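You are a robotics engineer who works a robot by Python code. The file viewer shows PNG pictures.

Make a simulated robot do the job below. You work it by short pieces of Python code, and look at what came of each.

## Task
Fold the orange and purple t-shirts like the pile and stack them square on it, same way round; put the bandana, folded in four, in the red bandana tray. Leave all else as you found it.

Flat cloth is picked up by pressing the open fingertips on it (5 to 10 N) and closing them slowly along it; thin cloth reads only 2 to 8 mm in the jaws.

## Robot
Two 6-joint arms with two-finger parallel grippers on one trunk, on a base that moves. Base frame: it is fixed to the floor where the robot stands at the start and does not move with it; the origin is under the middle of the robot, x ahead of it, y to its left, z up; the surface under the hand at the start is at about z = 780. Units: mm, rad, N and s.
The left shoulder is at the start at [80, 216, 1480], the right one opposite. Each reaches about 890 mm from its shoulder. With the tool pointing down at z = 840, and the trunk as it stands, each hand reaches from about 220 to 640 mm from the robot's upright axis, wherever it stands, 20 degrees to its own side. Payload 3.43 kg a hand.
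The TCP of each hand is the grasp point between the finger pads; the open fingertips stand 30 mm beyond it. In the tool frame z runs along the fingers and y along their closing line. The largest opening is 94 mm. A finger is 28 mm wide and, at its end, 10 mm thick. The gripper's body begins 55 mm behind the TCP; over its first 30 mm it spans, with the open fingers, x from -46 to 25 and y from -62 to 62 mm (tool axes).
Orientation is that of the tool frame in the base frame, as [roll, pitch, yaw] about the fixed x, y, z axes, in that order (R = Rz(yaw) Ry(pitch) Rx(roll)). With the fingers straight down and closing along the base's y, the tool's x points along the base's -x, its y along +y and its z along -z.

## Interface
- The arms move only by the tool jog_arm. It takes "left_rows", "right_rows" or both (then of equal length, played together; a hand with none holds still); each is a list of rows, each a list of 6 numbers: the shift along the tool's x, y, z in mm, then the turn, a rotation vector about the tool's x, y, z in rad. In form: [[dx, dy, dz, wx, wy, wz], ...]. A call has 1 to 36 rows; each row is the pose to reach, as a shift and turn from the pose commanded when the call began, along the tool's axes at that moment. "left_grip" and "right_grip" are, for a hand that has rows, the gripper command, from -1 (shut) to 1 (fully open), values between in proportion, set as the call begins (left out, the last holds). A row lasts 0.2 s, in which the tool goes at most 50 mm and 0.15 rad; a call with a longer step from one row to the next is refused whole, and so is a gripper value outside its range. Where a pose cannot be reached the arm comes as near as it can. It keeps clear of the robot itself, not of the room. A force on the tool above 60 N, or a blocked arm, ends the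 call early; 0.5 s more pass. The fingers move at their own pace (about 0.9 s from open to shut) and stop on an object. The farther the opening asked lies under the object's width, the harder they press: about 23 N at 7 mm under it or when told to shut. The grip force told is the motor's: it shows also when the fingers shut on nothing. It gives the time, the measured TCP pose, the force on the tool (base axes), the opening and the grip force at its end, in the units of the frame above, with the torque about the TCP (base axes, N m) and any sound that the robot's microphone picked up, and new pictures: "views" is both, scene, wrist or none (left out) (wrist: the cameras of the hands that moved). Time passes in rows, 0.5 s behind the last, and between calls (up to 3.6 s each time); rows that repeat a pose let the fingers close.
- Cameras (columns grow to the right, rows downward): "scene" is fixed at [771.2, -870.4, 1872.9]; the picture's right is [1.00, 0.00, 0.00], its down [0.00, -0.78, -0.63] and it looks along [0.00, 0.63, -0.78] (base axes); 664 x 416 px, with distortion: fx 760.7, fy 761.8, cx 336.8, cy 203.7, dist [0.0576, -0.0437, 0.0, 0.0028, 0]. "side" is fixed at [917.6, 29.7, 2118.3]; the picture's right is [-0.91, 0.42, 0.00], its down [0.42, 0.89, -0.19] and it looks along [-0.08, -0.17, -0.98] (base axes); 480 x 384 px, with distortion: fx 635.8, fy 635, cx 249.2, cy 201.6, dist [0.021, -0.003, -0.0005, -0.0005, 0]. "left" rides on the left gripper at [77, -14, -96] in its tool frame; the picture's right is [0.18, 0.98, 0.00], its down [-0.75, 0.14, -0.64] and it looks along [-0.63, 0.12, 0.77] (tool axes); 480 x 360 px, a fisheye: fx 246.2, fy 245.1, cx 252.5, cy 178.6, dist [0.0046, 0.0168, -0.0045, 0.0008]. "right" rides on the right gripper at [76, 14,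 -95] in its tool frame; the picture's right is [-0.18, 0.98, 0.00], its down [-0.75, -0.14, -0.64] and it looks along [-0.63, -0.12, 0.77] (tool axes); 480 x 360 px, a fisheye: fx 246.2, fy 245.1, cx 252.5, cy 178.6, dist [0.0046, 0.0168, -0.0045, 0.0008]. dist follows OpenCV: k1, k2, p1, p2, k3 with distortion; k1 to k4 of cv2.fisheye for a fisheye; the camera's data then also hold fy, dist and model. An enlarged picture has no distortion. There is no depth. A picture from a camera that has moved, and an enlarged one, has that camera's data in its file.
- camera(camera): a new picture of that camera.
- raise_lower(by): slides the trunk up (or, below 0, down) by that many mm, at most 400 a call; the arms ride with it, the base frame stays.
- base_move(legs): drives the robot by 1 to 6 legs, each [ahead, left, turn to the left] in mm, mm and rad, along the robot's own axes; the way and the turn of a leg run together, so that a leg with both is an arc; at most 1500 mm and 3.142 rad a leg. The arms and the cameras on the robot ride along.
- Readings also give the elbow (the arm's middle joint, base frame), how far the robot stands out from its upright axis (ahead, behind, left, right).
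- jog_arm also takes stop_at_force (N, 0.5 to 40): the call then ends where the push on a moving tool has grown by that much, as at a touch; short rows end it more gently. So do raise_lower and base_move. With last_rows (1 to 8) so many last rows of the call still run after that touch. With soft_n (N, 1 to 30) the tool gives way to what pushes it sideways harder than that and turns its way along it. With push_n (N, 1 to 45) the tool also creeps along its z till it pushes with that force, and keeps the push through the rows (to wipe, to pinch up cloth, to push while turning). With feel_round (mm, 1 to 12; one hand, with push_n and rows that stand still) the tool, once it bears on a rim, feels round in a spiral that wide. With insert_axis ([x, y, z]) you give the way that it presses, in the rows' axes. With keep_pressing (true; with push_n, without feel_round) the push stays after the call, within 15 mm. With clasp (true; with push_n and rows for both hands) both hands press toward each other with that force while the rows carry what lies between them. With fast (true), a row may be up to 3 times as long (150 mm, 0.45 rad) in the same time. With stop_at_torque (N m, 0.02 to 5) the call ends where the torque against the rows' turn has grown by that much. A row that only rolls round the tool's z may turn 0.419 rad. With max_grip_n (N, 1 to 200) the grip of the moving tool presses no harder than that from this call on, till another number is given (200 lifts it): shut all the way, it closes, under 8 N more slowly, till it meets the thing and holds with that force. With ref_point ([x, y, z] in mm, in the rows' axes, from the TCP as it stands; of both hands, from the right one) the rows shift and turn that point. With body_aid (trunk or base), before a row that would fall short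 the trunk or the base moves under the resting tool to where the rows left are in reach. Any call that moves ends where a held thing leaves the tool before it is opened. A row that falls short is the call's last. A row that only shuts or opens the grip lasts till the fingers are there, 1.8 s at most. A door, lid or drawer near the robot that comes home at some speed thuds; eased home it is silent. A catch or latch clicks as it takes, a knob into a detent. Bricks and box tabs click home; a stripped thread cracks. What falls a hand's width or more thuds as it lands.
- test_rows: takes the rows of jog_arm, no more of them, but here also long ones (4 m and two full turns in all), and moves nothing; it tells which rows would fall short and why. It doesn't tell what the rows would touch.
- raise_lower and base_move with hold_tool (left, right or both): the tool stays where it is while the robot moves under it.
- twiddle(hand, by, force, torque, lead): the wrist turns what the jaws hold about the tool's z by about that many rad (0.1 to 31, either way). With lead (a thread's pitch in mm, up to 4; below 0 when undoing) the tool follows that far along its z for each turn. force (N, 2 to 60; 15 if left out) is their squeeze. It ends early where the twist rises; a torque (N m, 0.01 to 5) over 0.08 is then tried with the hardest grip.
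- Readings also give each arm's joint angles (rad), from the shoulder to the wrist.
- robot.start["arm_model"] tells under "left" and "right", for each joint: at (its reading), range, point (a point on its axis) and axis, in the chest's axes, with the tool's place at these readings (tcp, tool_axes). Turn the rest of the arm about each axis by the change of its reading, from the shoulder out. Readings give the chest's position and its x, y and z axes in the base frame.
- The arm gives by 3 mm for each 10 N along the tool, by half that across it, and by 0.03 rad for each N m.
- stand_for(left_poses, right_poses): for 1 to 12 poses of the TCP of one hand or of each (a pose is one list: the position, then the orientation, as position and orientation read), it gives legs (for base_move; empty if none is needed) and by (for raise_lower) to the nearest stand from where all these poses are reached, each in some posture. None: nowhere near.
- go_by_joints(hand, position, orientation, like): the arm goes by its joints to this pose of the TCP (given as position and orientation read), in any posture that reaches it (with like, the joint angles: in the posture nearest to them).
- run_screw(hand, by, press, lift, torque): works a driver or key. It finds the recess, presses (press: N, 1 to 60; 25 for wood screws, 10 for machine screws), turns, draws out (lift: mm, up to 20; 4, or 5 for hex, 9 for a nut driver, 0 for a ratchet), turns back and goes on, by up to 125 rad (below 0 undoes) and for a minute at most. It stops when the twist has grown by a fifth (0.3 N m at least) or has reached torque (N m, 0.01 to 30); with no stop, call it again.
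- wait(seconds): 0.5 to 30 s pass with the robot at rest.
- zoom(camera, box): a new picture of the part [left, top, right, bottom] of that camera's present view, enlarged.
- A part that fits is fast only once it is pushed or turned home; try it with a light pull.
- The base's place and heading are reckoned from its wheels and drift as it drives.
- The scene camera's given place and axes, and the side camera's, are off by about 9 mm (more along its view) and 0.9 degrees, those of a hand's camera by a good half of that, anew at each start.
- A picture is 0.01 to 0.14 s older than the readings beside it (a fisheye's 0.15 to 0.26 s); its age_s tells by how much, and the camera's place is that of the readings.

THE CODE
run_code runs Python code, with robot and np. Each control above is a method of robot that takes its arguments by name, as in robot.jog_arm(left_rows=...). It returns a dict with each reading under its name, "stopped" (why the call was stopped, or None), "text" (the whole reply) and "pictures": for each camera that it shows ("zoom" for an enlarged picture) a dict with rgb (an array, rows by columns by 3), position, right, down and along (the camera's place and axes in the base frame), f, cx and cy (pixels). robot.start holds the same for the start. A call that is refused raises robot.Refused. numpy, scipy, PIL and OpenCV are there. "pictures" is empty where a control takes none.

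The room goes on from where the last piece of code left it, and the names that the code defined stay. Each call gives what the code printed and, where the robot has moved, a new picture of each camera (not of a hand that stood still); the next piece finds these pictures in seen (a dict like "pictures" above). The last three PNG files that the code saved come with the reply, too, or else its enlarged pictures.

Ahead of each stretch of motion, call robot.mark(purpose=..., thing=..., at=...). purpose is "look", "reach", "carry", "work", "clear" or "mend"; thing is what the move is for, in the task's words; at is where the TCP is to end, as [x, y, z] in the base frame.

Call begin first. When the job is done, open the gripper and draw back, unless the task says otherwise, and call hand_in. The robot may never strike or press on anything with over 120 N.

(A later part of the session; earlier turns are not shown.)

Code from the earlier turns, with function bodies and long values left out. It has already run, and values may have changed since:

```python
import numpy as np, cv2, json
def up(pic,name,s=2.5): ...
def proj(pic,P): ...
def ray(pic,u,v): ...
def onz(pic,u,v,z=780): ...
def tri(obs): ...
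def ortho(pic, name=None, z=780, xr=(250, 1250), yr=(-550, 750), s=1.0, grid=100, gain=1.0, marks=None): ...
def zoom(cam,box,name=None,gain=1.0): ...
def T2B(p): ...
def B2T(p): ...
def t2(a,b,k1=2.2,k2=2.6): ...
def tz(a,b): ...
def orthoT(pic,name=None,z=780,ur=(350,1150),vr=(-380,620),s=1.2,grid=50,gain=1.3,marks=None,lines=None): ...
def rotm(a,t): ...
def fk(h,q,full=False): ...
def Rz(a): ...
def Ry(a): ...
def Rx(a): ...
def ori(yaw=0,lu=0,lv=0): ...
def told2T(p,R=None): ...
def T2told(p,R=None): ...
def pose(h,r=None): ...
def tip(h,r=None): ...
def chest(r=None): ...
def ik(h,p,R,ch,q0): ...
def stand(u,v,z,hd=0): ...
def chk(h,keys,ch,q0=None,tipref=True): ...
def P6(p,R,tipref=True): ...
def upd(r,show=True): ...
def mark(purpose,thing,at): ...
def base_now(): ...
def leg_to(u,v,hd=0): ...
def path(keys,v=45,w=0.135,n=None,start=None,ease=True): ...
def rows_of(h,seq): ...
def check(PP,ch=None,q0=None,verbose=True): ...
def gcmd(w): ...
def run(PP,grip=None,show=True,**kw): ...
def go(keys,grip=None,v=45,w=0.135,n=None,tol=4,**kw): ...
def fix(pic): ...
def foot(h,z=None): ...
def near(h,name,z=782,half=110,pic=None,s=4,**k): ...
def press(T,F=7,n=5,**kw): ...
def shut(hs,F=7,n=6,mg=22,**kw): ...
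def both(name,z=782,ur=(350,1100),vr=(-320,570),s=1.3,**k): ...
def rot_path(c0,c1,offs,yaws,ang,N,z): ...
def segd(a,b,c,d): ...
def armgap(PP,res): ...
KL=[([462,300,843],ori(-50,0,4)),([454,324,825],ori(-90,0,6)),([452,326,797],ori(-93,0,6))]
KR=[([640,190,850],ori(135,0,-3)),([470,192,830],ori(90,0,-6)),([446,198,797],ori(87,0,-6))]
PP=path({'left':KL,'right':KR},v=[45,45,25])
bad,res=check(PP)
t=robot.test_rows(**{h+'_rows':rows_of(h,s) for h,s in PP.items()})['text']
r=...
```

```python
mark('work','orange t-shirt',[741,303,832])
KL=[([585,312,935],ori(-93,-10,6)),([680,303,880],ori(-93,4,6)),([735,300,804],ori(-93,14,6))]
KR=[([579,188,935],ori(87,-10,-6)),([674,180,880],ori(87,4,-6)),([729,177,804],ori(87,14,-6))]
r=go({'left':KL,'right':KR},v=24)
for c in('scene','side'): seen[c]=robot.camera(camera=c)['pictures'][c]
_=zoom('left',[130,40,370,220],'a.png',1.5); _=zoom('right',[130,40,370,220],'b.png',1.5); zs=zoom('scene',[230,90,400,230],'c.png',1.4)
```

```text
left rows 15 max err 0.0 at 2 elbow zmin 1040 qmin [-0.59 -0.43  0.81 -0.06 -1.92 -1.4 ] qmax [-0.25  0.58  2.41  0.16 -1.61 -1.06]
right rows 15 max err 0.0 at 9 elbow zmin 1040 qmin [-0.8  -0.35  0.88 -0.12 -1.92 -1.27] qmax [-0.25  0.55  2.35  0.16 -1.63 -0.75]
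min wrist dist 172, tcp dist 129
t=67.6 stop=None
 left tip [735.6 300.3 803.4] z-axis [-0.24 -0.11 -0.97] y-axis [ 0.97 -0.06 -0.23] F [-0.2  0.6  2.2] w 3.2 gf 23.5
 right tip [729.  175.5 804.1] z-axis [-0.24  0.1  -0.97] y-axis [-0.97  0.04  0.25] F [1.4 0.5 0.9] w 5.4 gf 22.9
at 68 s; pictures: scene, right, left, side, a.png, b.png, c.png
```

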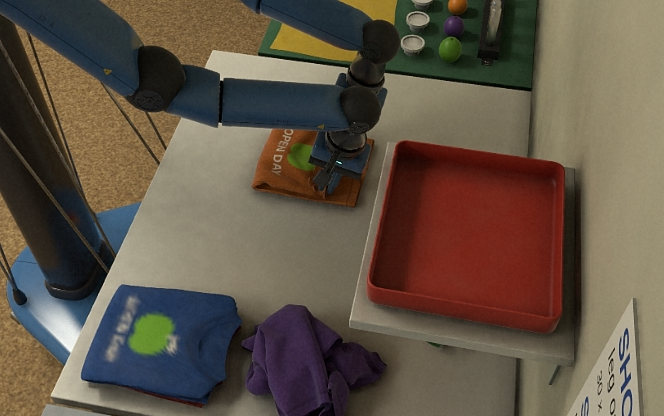

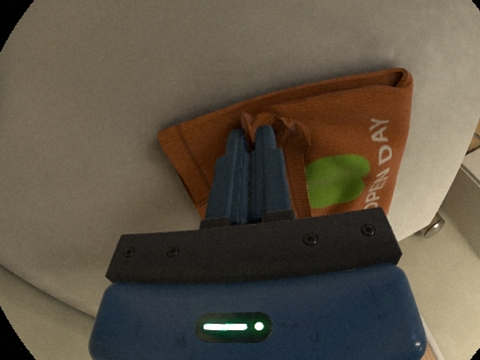

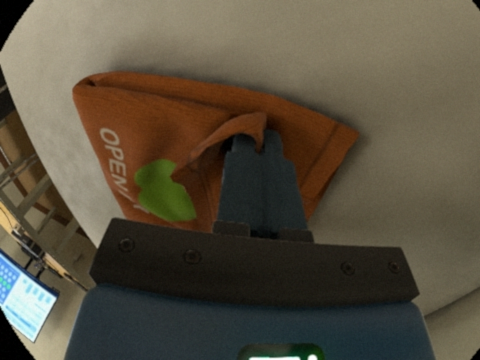

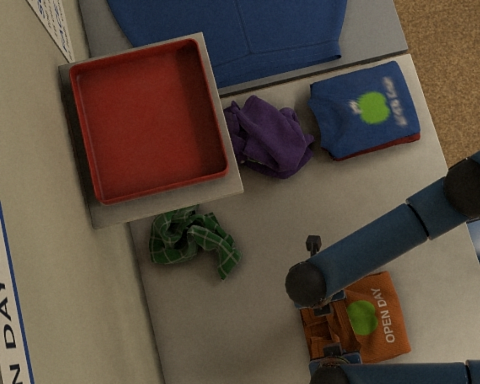

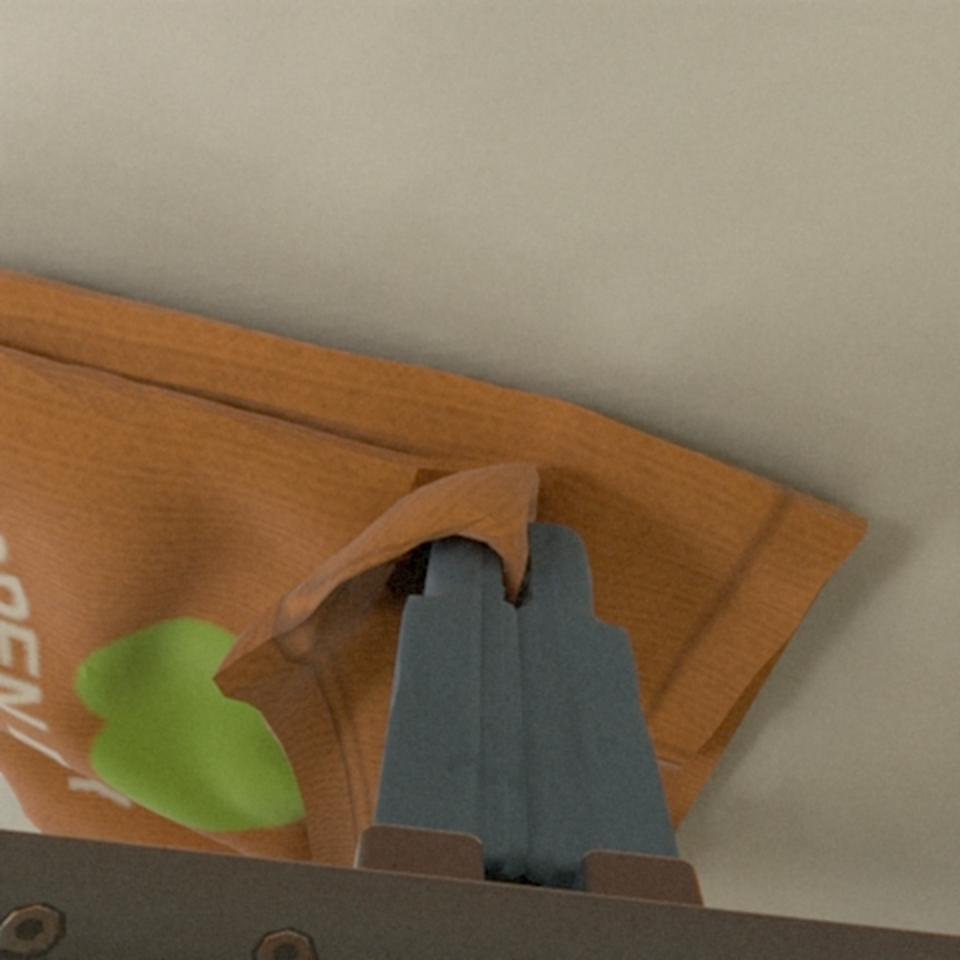

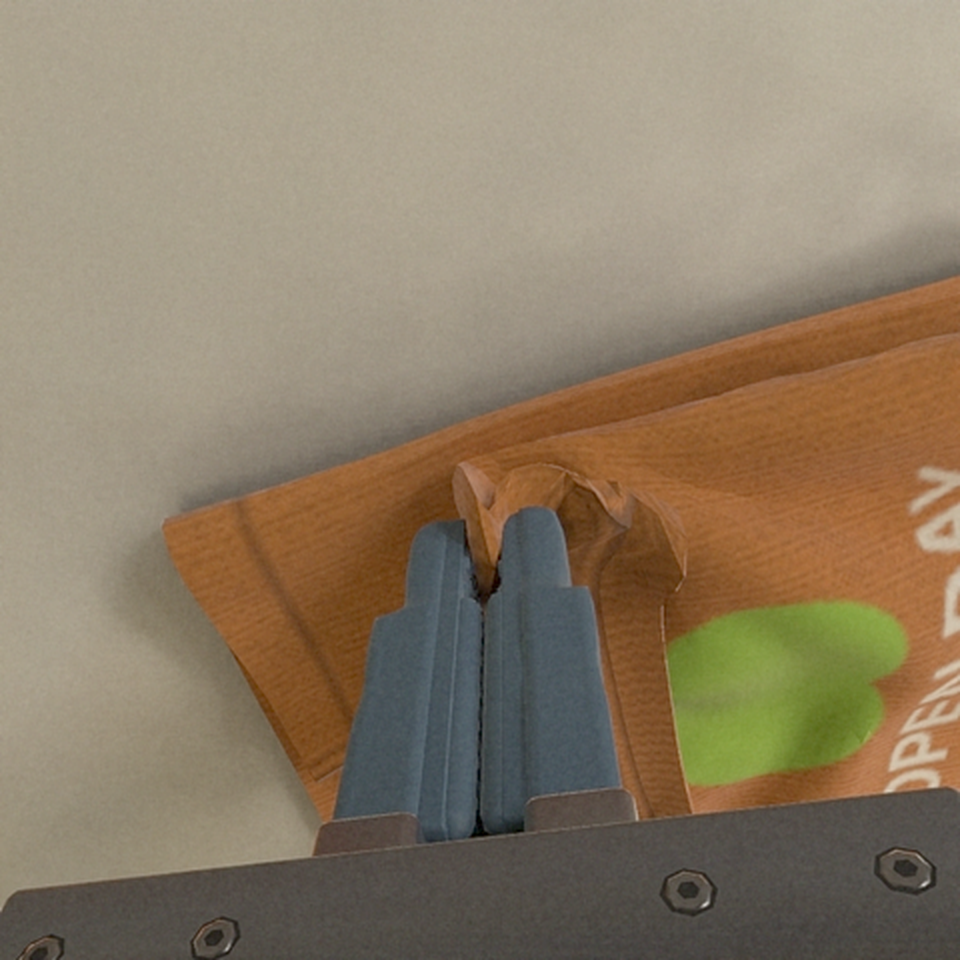

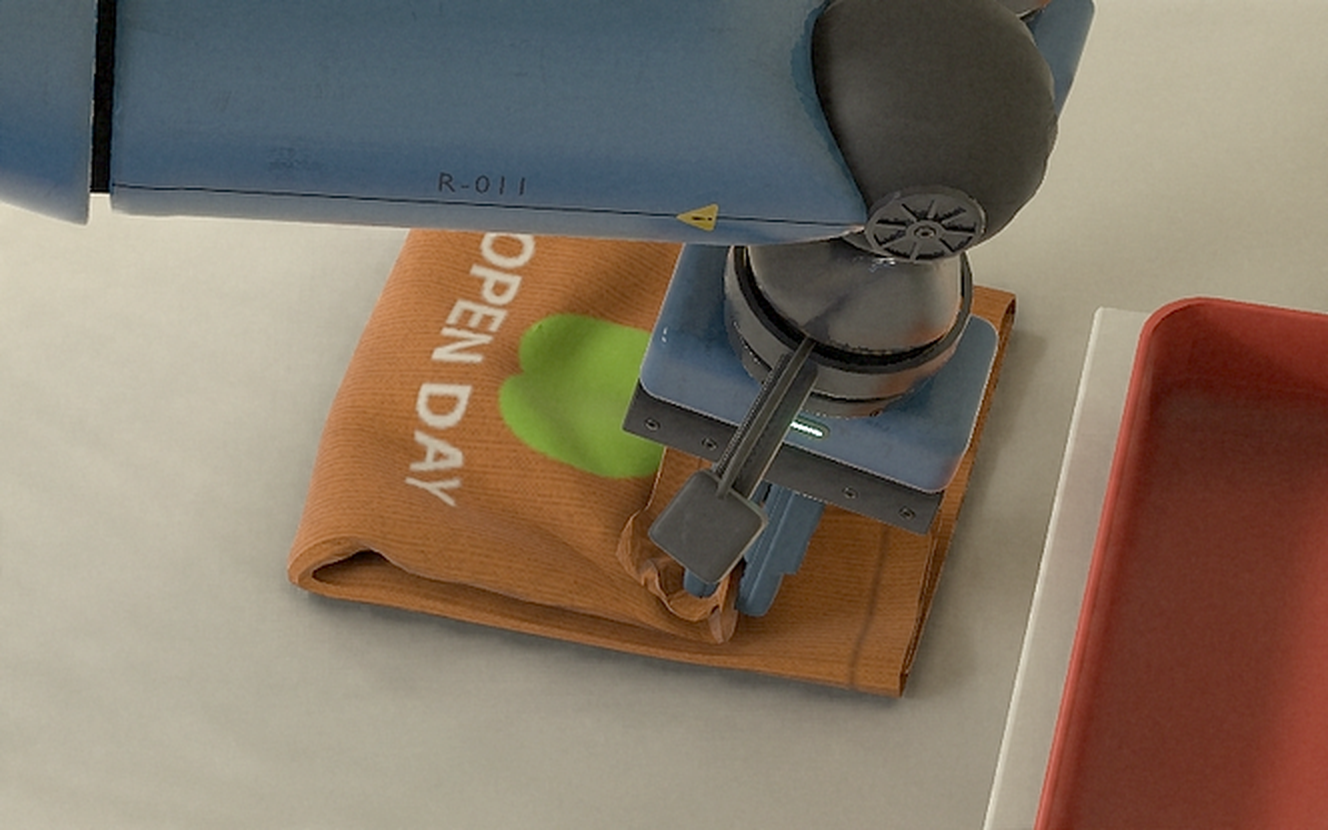

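```python
mark('clear','orange t-shirt',[690,300,875])
KL=[([737,300,815],ori(-93,10,6)),([730,300,838],ori(-93,6,6)),([690,298,845],ori(-93,0,6))]
KR=[([731,176,815],ori(87,10,-6)),([724,178,838],ori(87,6,-6)),([684,186,845],ori(87,0,-6))]
r=go({'left':KL,'right':KR},grip={'left':26,'right':26},v=[6,15,25],max_grip_n=200)
for c in('scene','side'): seen[c]=robot.camera(camera=c)['pictures'][c]
_=zoom('left',[130,40,370,220],'a.png',1.5); _=zoom('right',[130,40,370,220],'b.png',1.5); zs=zoom('scene',[230,90,400,230],'c.png',1.4)
```

```text
left rows 7 max err 0.0 at 2 elbow zmin 1060 qmin [-0.3   0.23  0.84  0.1  -1.72 -1.4 ] qmax [-0.25  0.57  1.51  0.16 -1.61 -1.32]
right rows 7 max err 0.0 at 5 elbow zmin 1059 qmin [-0.33  0.22  0.91  0.1  -1.72 -1.26] qmax [-0.25  0.53  1.53  0.16 -1.64 -1.16]
min wrist dist 161, tcp dist 118
t=70.9 stop=None
 left tip [689.2 297.9 845.4] z-axis [-0.01 -0.11 -0.99] y-axis [ 1.   -0.05 -0.  ] F [ 0.  -0.8  1.6] w 26.3 gf 0.1
 right tip [684.2 186.5 845. ] z-axis [-0.    0.1  -0.99] y-axis [-1.    0.05  0.01] F [-0.2  0.1  1.5] w 26.3 gf 0.0
at 71 s; pictures: scene, right, left, side, a.png, b.png, c.png
```

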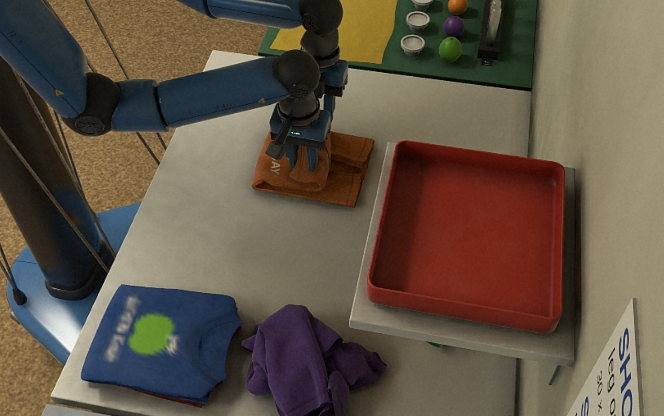

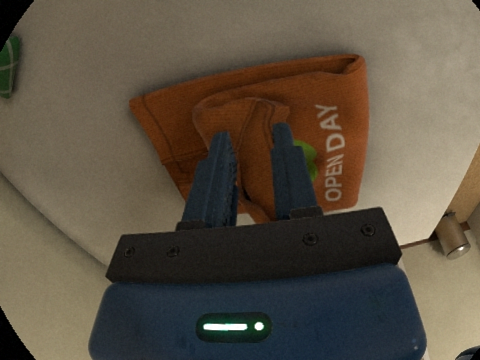

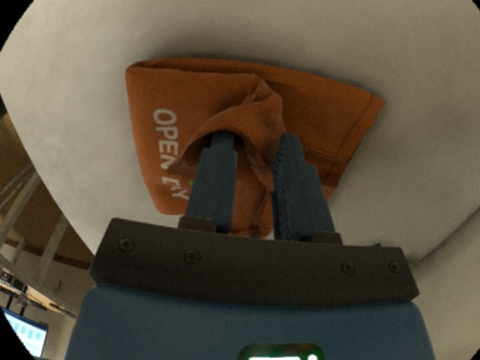

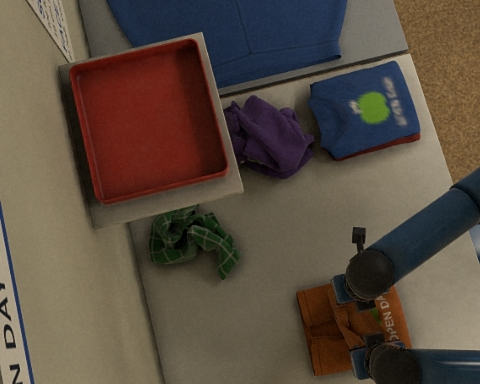

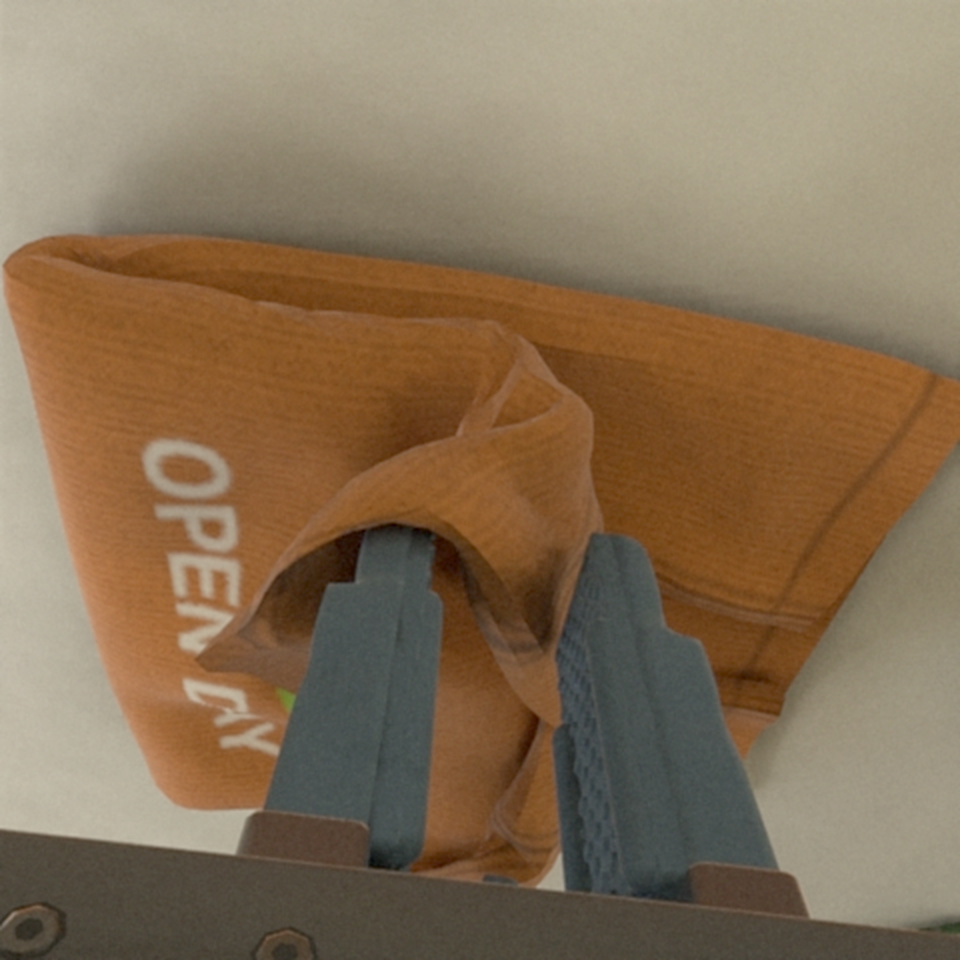

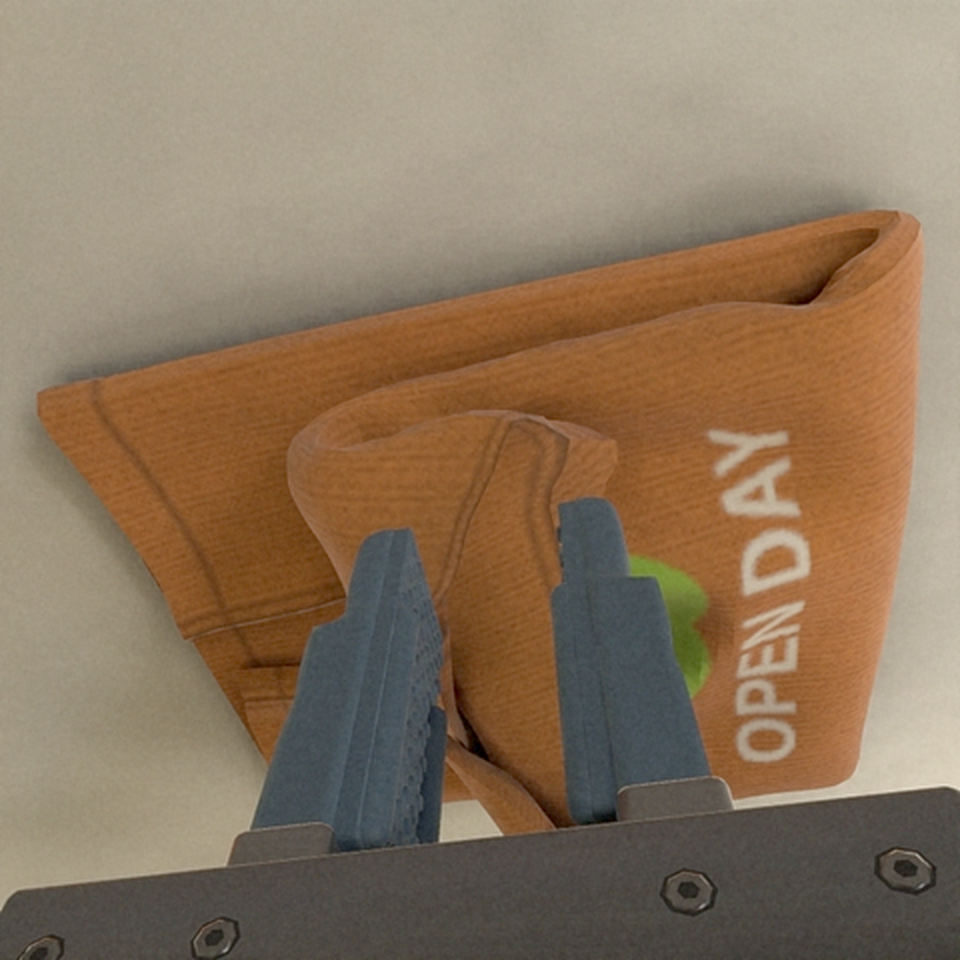

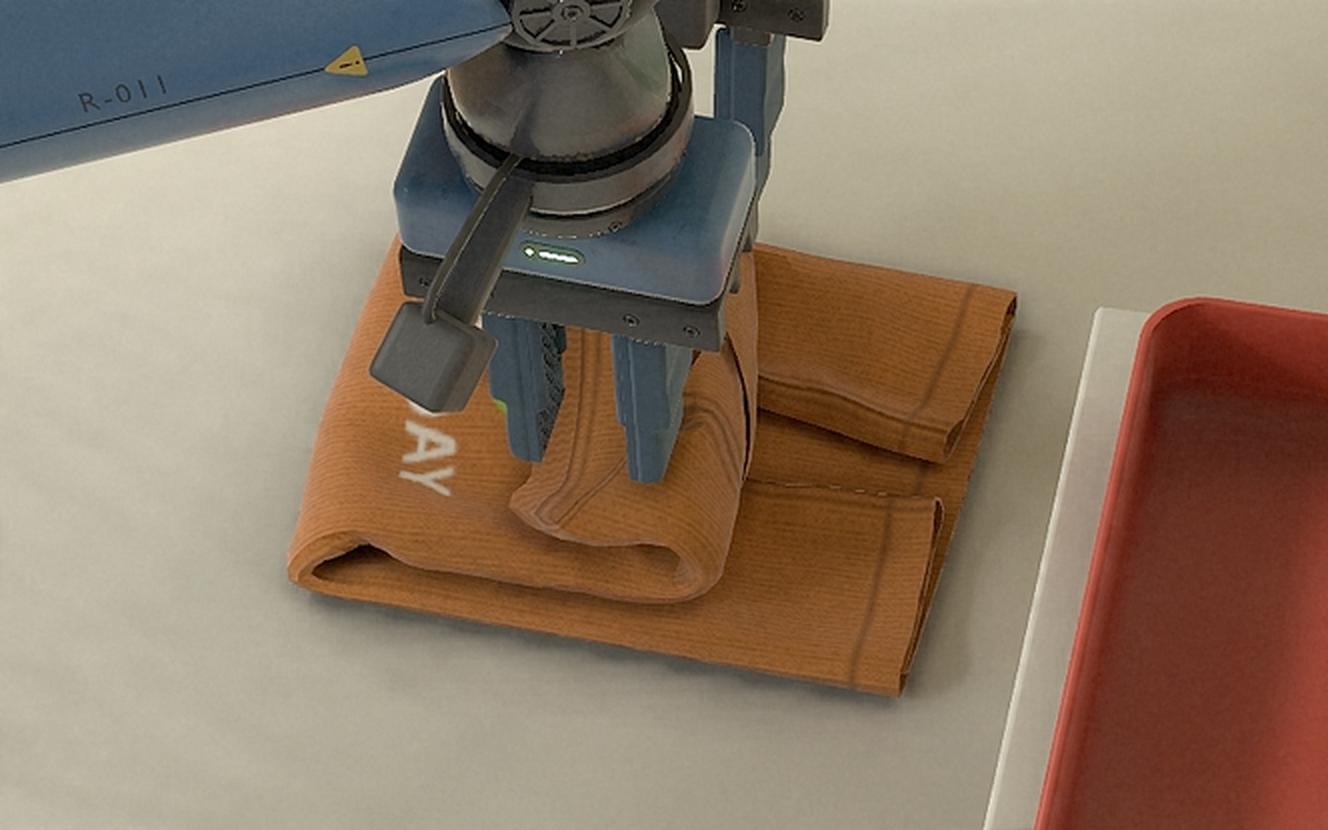

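```python
for c in('left','right'): seen[c]=robot.camera(camera=c)['pictures'][c]
near('right','a.png',z=803,half=140,s=3.2); near('left','b.png',z=803,half=140,s=3.2)
zz_=zoom('side',[290,270,420,384],'c.png',1.5)
for nm,pr,ps in [('collar pt R',(615,465),(512,500)),('shoulder R',(510,412),(555,535)),('bend R',(290,460),(722,570)),('fold R',(918,230),(290,565)),('hem R',(40,400),(903,690))]:
    zr=robot.zoom(camera='right',box=[130,40,370,220])['pictures']['zoom']
    p,e=tri([(fix(zr),pr[0]/2,pr[1]/2),(zs,ps[0]/2,ps[1]/2)]); print(nm,B2T(p).round(),np.round(e,1))
```

```text
collar pt R [654. 213. 776.] [1.8 1.8]
shoulder R [676. 180. 800.] [1.4 1.4]
bend R [729. 182. 793.] [1.7 1.7]
fold R [587. 175. 774.] [1.9 1.9]
hem R [790. 163. 770.] [1.9 1.9]
at 71 s; pictures: a.png, b.png, c.png
```

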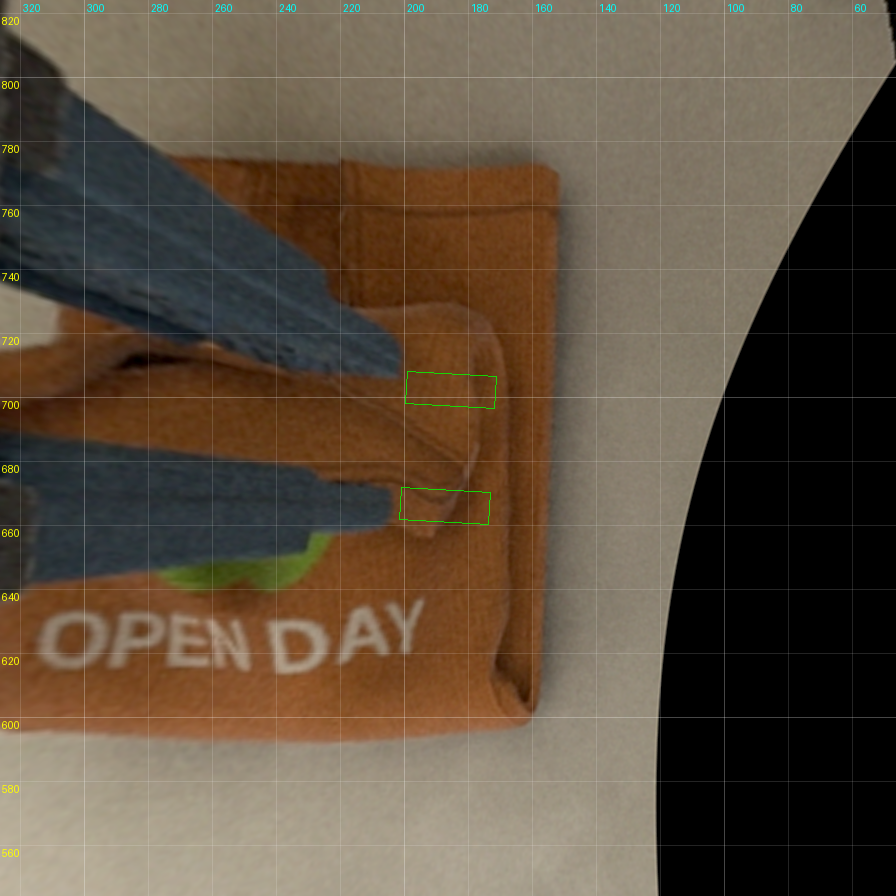

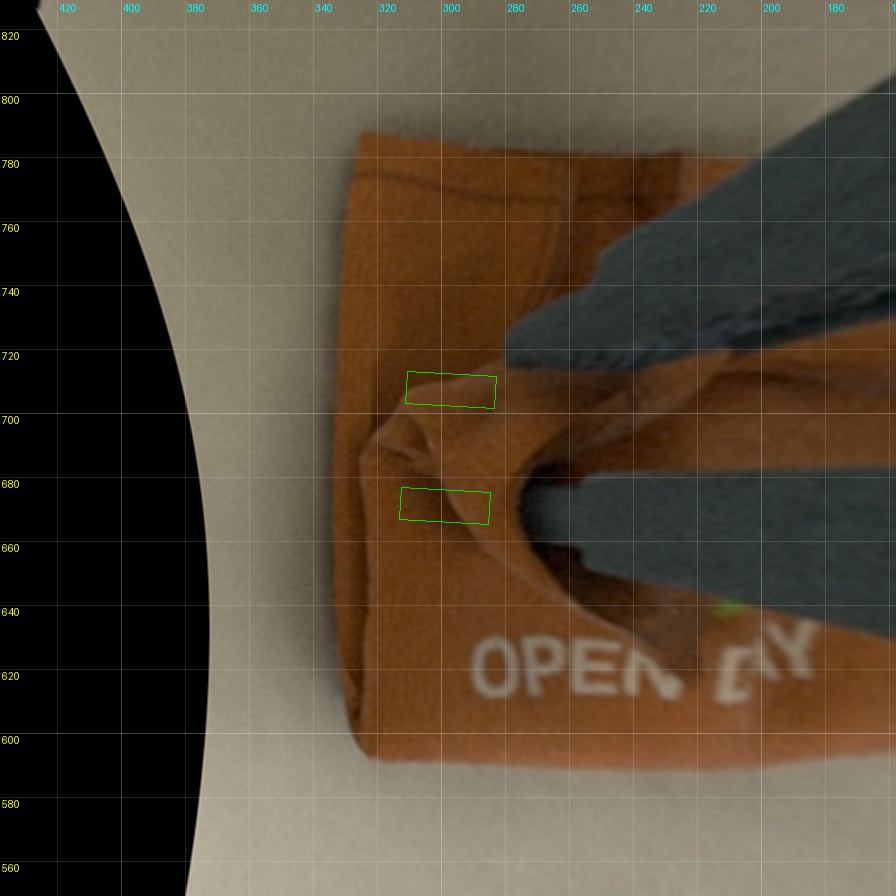

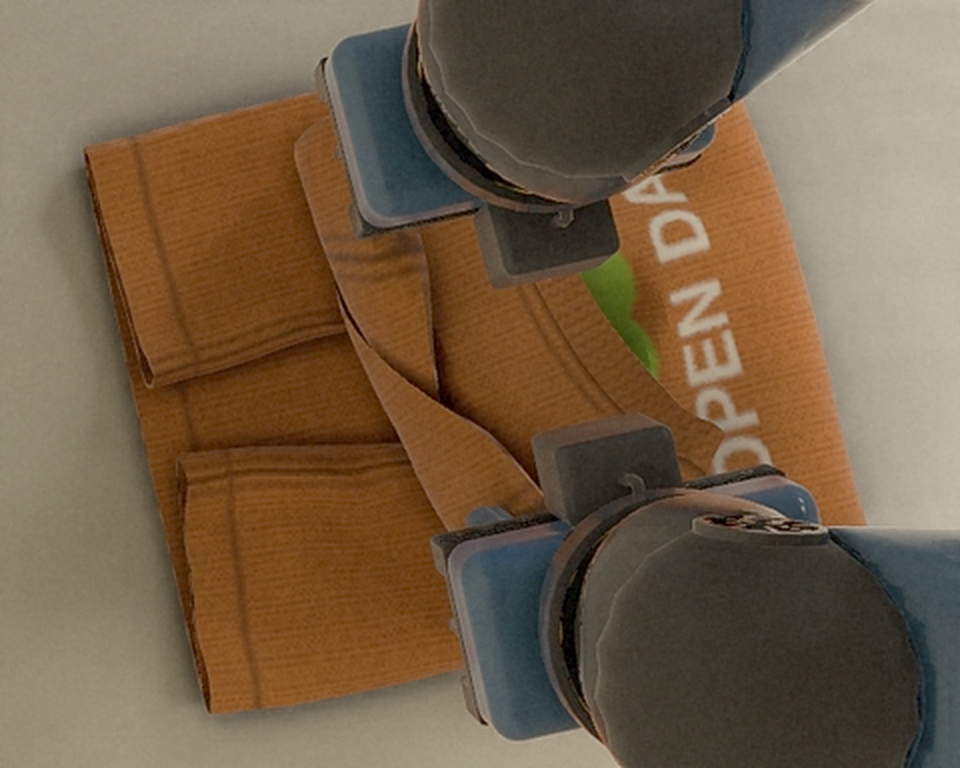

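```python
mark('work','orange t-shirt',[785,302,835])
KL=[([690,298,845],ori(-93,0,6)),([692,298,845],ori(-93,0,6)),([705,299,845],ori(-93,0,6)),([755,302,830],ori(-93,0,6)),([790,303,806],ori(-93,-2,6))]
KR=[([632,192,830],ori(87,-6,-6)),([626,194,798],ori(87,-10,-6)),([665,192,798],ori(87,-10,-6)),([735,186,802],ori(87,-6,-6)),([785,182,802],ori(87,-2,-6))]
PP=path({'left':KL,'right':KR},v=[30,20,18,18,18]); bad,res=check(PP); print(armgap(PP,res))
r=run(PP)
_=zoom('left',[130,40,370,220],'a.png',1.5); _=zoom('right',[130,40,370,220],'b.png',1.5); zs=zoom('scene',[230,90,400,230],'c.png',1.4)
```

```text
left rows 14 max err 0.0 at 3 elbow zmin 1060 qmin [-0.3   0.23  0.94  0.1  -1.72 -1.4 ] qmax [-0.24  0.53  1.51  0.1  -1.41 -1.31]
right rows 14 max err 0.0 at 8 elbow zmin 1041 qmin [-0.44 -0.03  0.96  0.02 -1.7  -1.26] qmax [-0.26  0.51  1.72  0.09 -1.4  -1.06]
min wrist dist 162, tcp dist 119
[130. 138. 145. 152. 150. 144. 141. 140. 140. 139. 139. 139. 139. 139.]
t=75.3 stop=None
 left tip [790.8 303.  806.8] z-axis [ 0.04 -0.1  -0.99] y-axis [ 1.   -0.05  0.04] F [-1.9  0.6  1.2] w 26.3 gf 0.0
 right tip [784.9 182.1 800.6] z-axis [ 0.04  0.11 -0.99] y-axis [-1.    0.05 -0.03] F [1.5 0.2 1.4] w 26.3 gf 0.0
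at 75 s; pictures: scene, right, left, side, a.png, b.png, c.png
```

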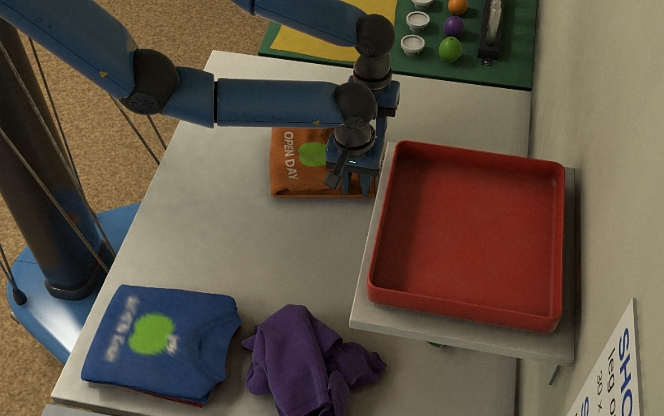

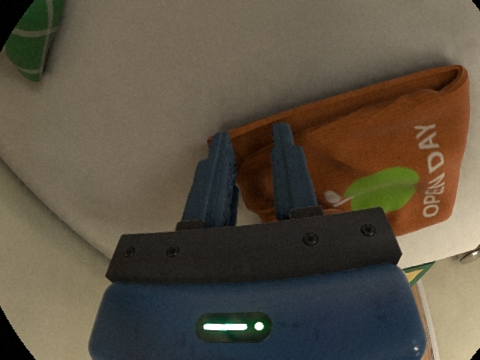

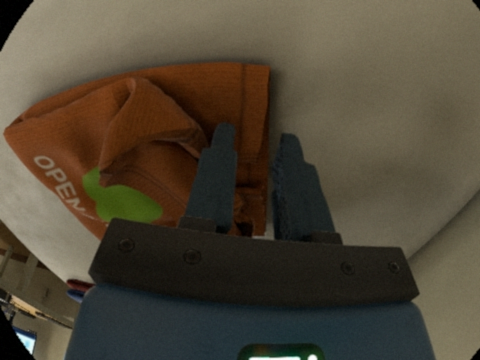

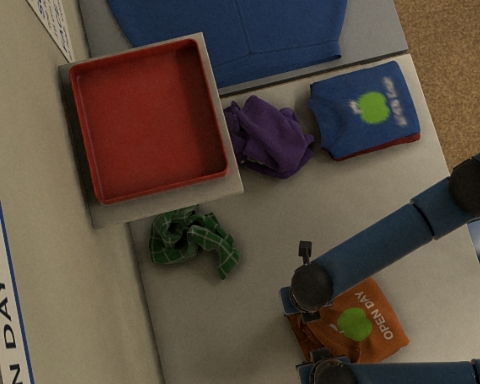

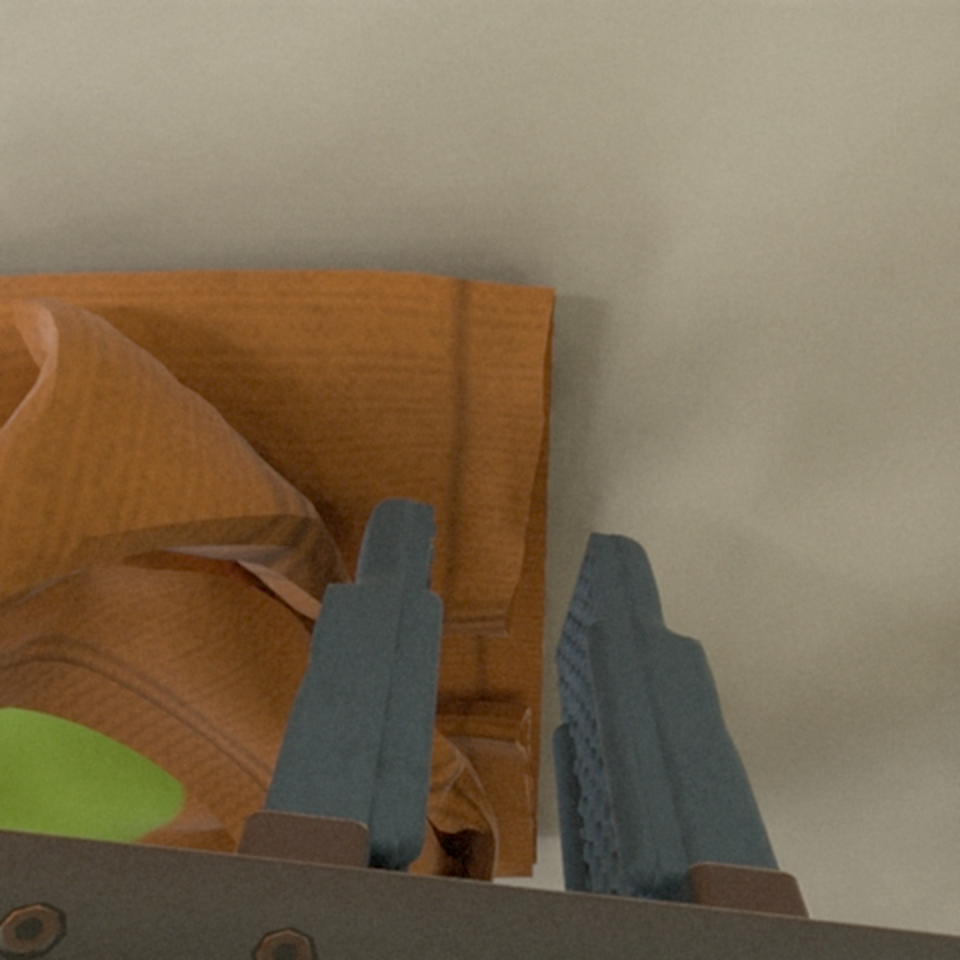

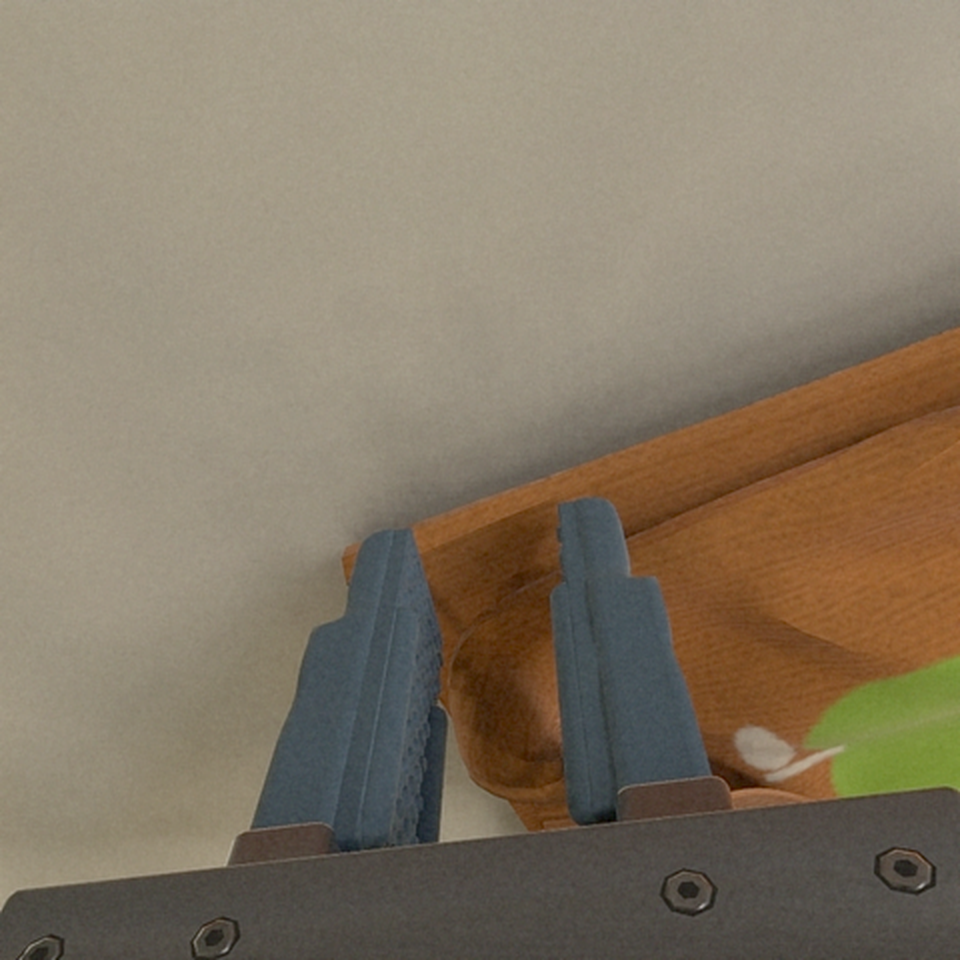

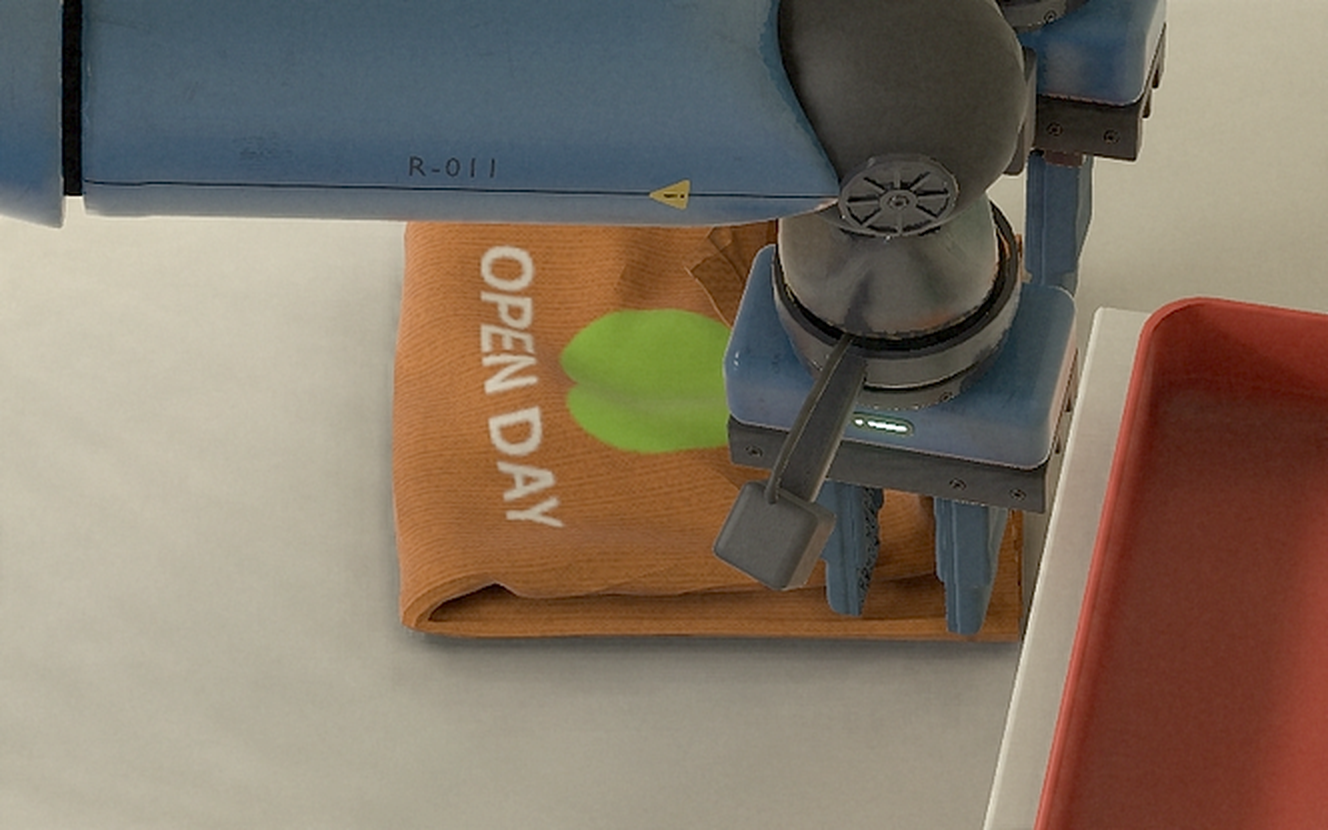

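```python
zl=zoom('left',[0,30,300,250],'a.png',1.5); zz_=zoom('side',[275,265,425,384],'b.png',1.5)
orthoT(fix(zl),'c.png',z=795,ur=(560,860),vr=(130,400),s=3.2,grid=20,lines=foot('left')+foot('right'))
```

```text
at 75 s; pictures: a.png, b.png, c.png
```

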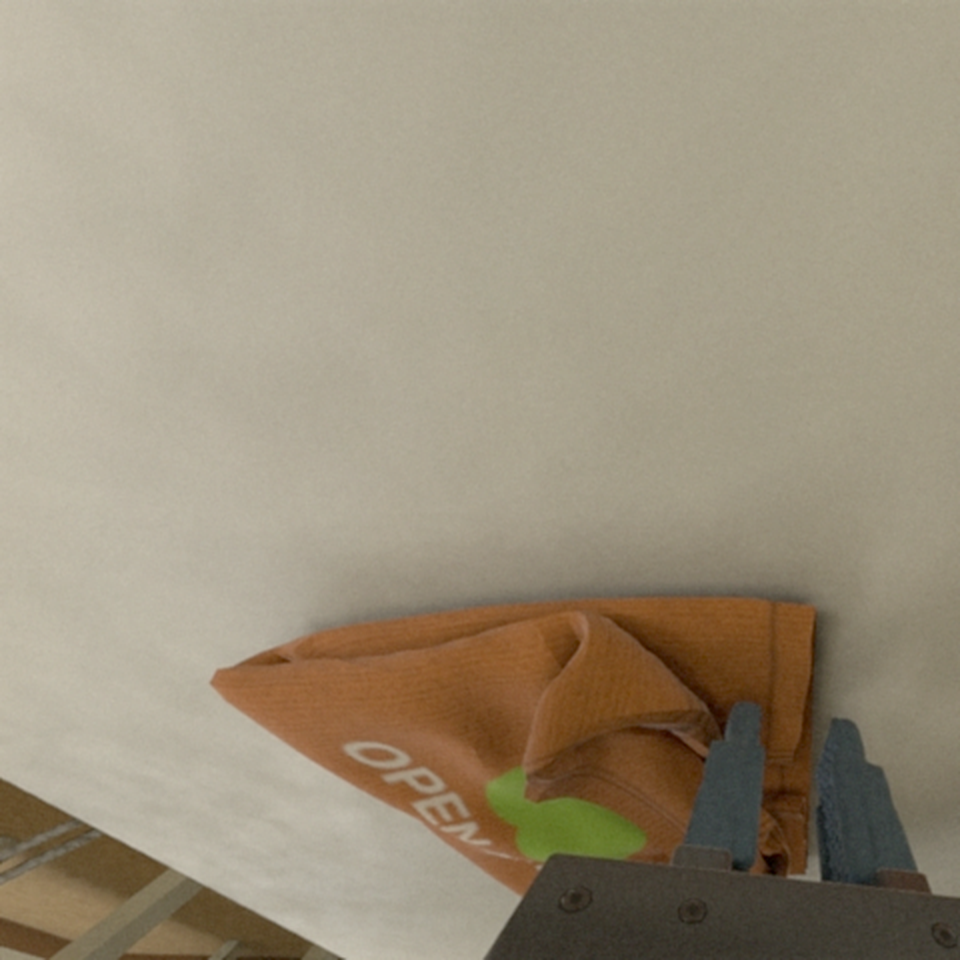

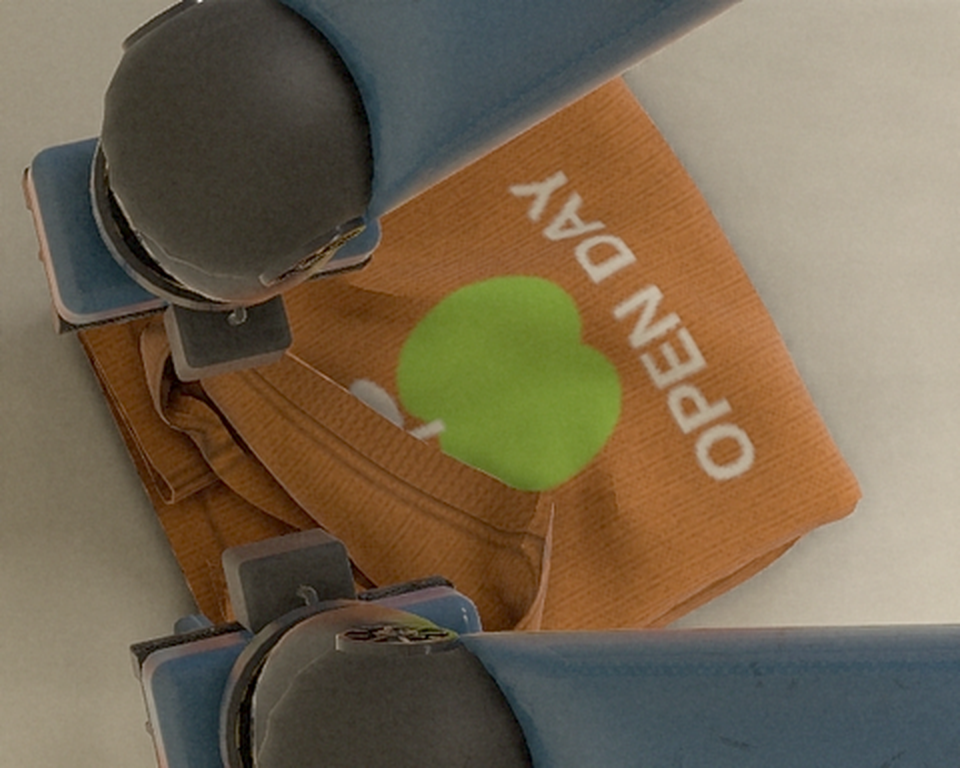

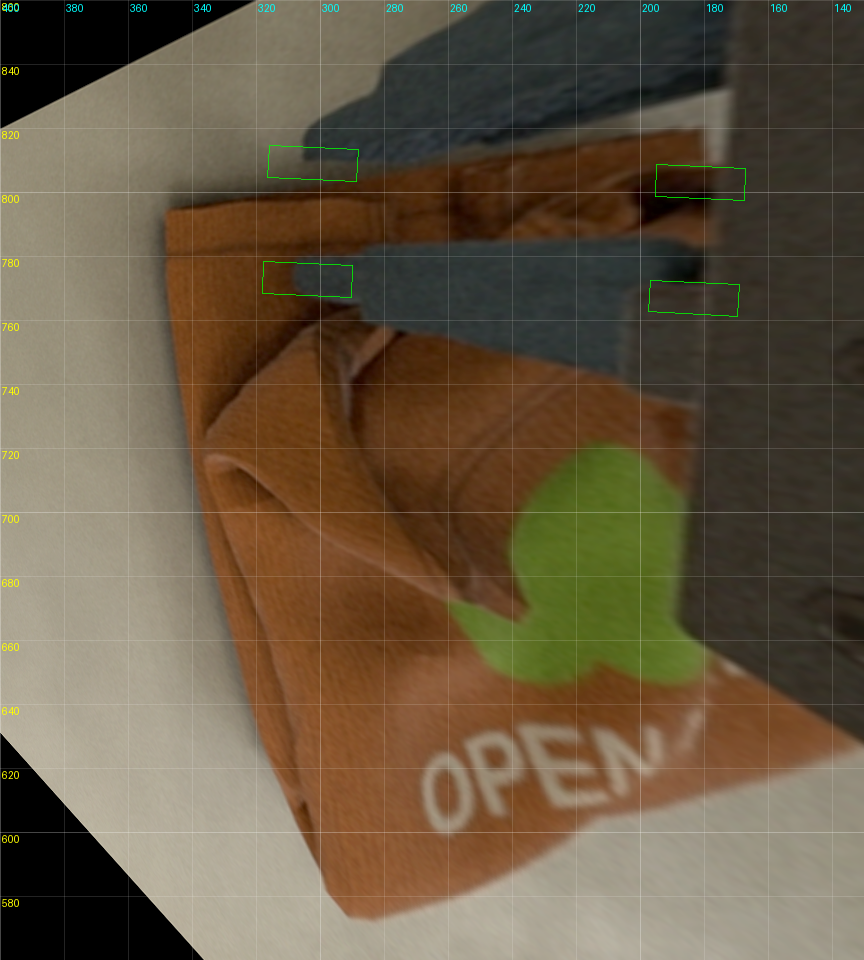

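```python
mark('mend','orange t-shirt',[690,290,905])
KL=[([788,306,850],ori(-90,0,7)),([690,300,880],ori(-85,0,8))]
KR=[([783,176,850],ori(90,0,-7)),([745,170,880],ori(95,0,-8))]
r=go({'left':KL,'right':KR},v=[20,35])
zl=zoom('left',[110,40,370,230],'a.png',1.5); zr=zoom('right',[130,40,390,230],'b.png',1.5); zz_=zoom('side',[275,265,425,384],'c.png',1.5)
```

```text
left rows 7 max err 0.0 at 6 elbow zmin 1061 qmin [-0.28  0.23  0.97  0.09 -1.81 -1.39] qmax [-0.23  0.53  1.62  0.14 -1.45 -1.18]
right rows 7 max err 0.0 at 5 elbow zmin 1081 qmin [-0.25  0.37  0.99  0.1  -1.75 -1.38] qmax [-0.24  0.5   1.41  0.14 -1.44 -1.27]
min wrist dist 174, tcp dist 130
t=77.2 stop=None
 left tip [689.4 301.5 879.5] z-axis [ 0.01 -0.14 -0.99] y-axis [ 1.    0.08 -0.01] F [-0.2 -0.6  0.7] w 26.3 gf 0.1
 right tip [745.5 170.6 880.5] z-axis [-0.01  0.14 -0.99] y-axis [-1.   -0.08 -0.01] F [1.  0.6 0.9] w 26.3 gf 0.1
at 77 s; pictures: scene, right, left, side, a.png, b.png, c.png
```

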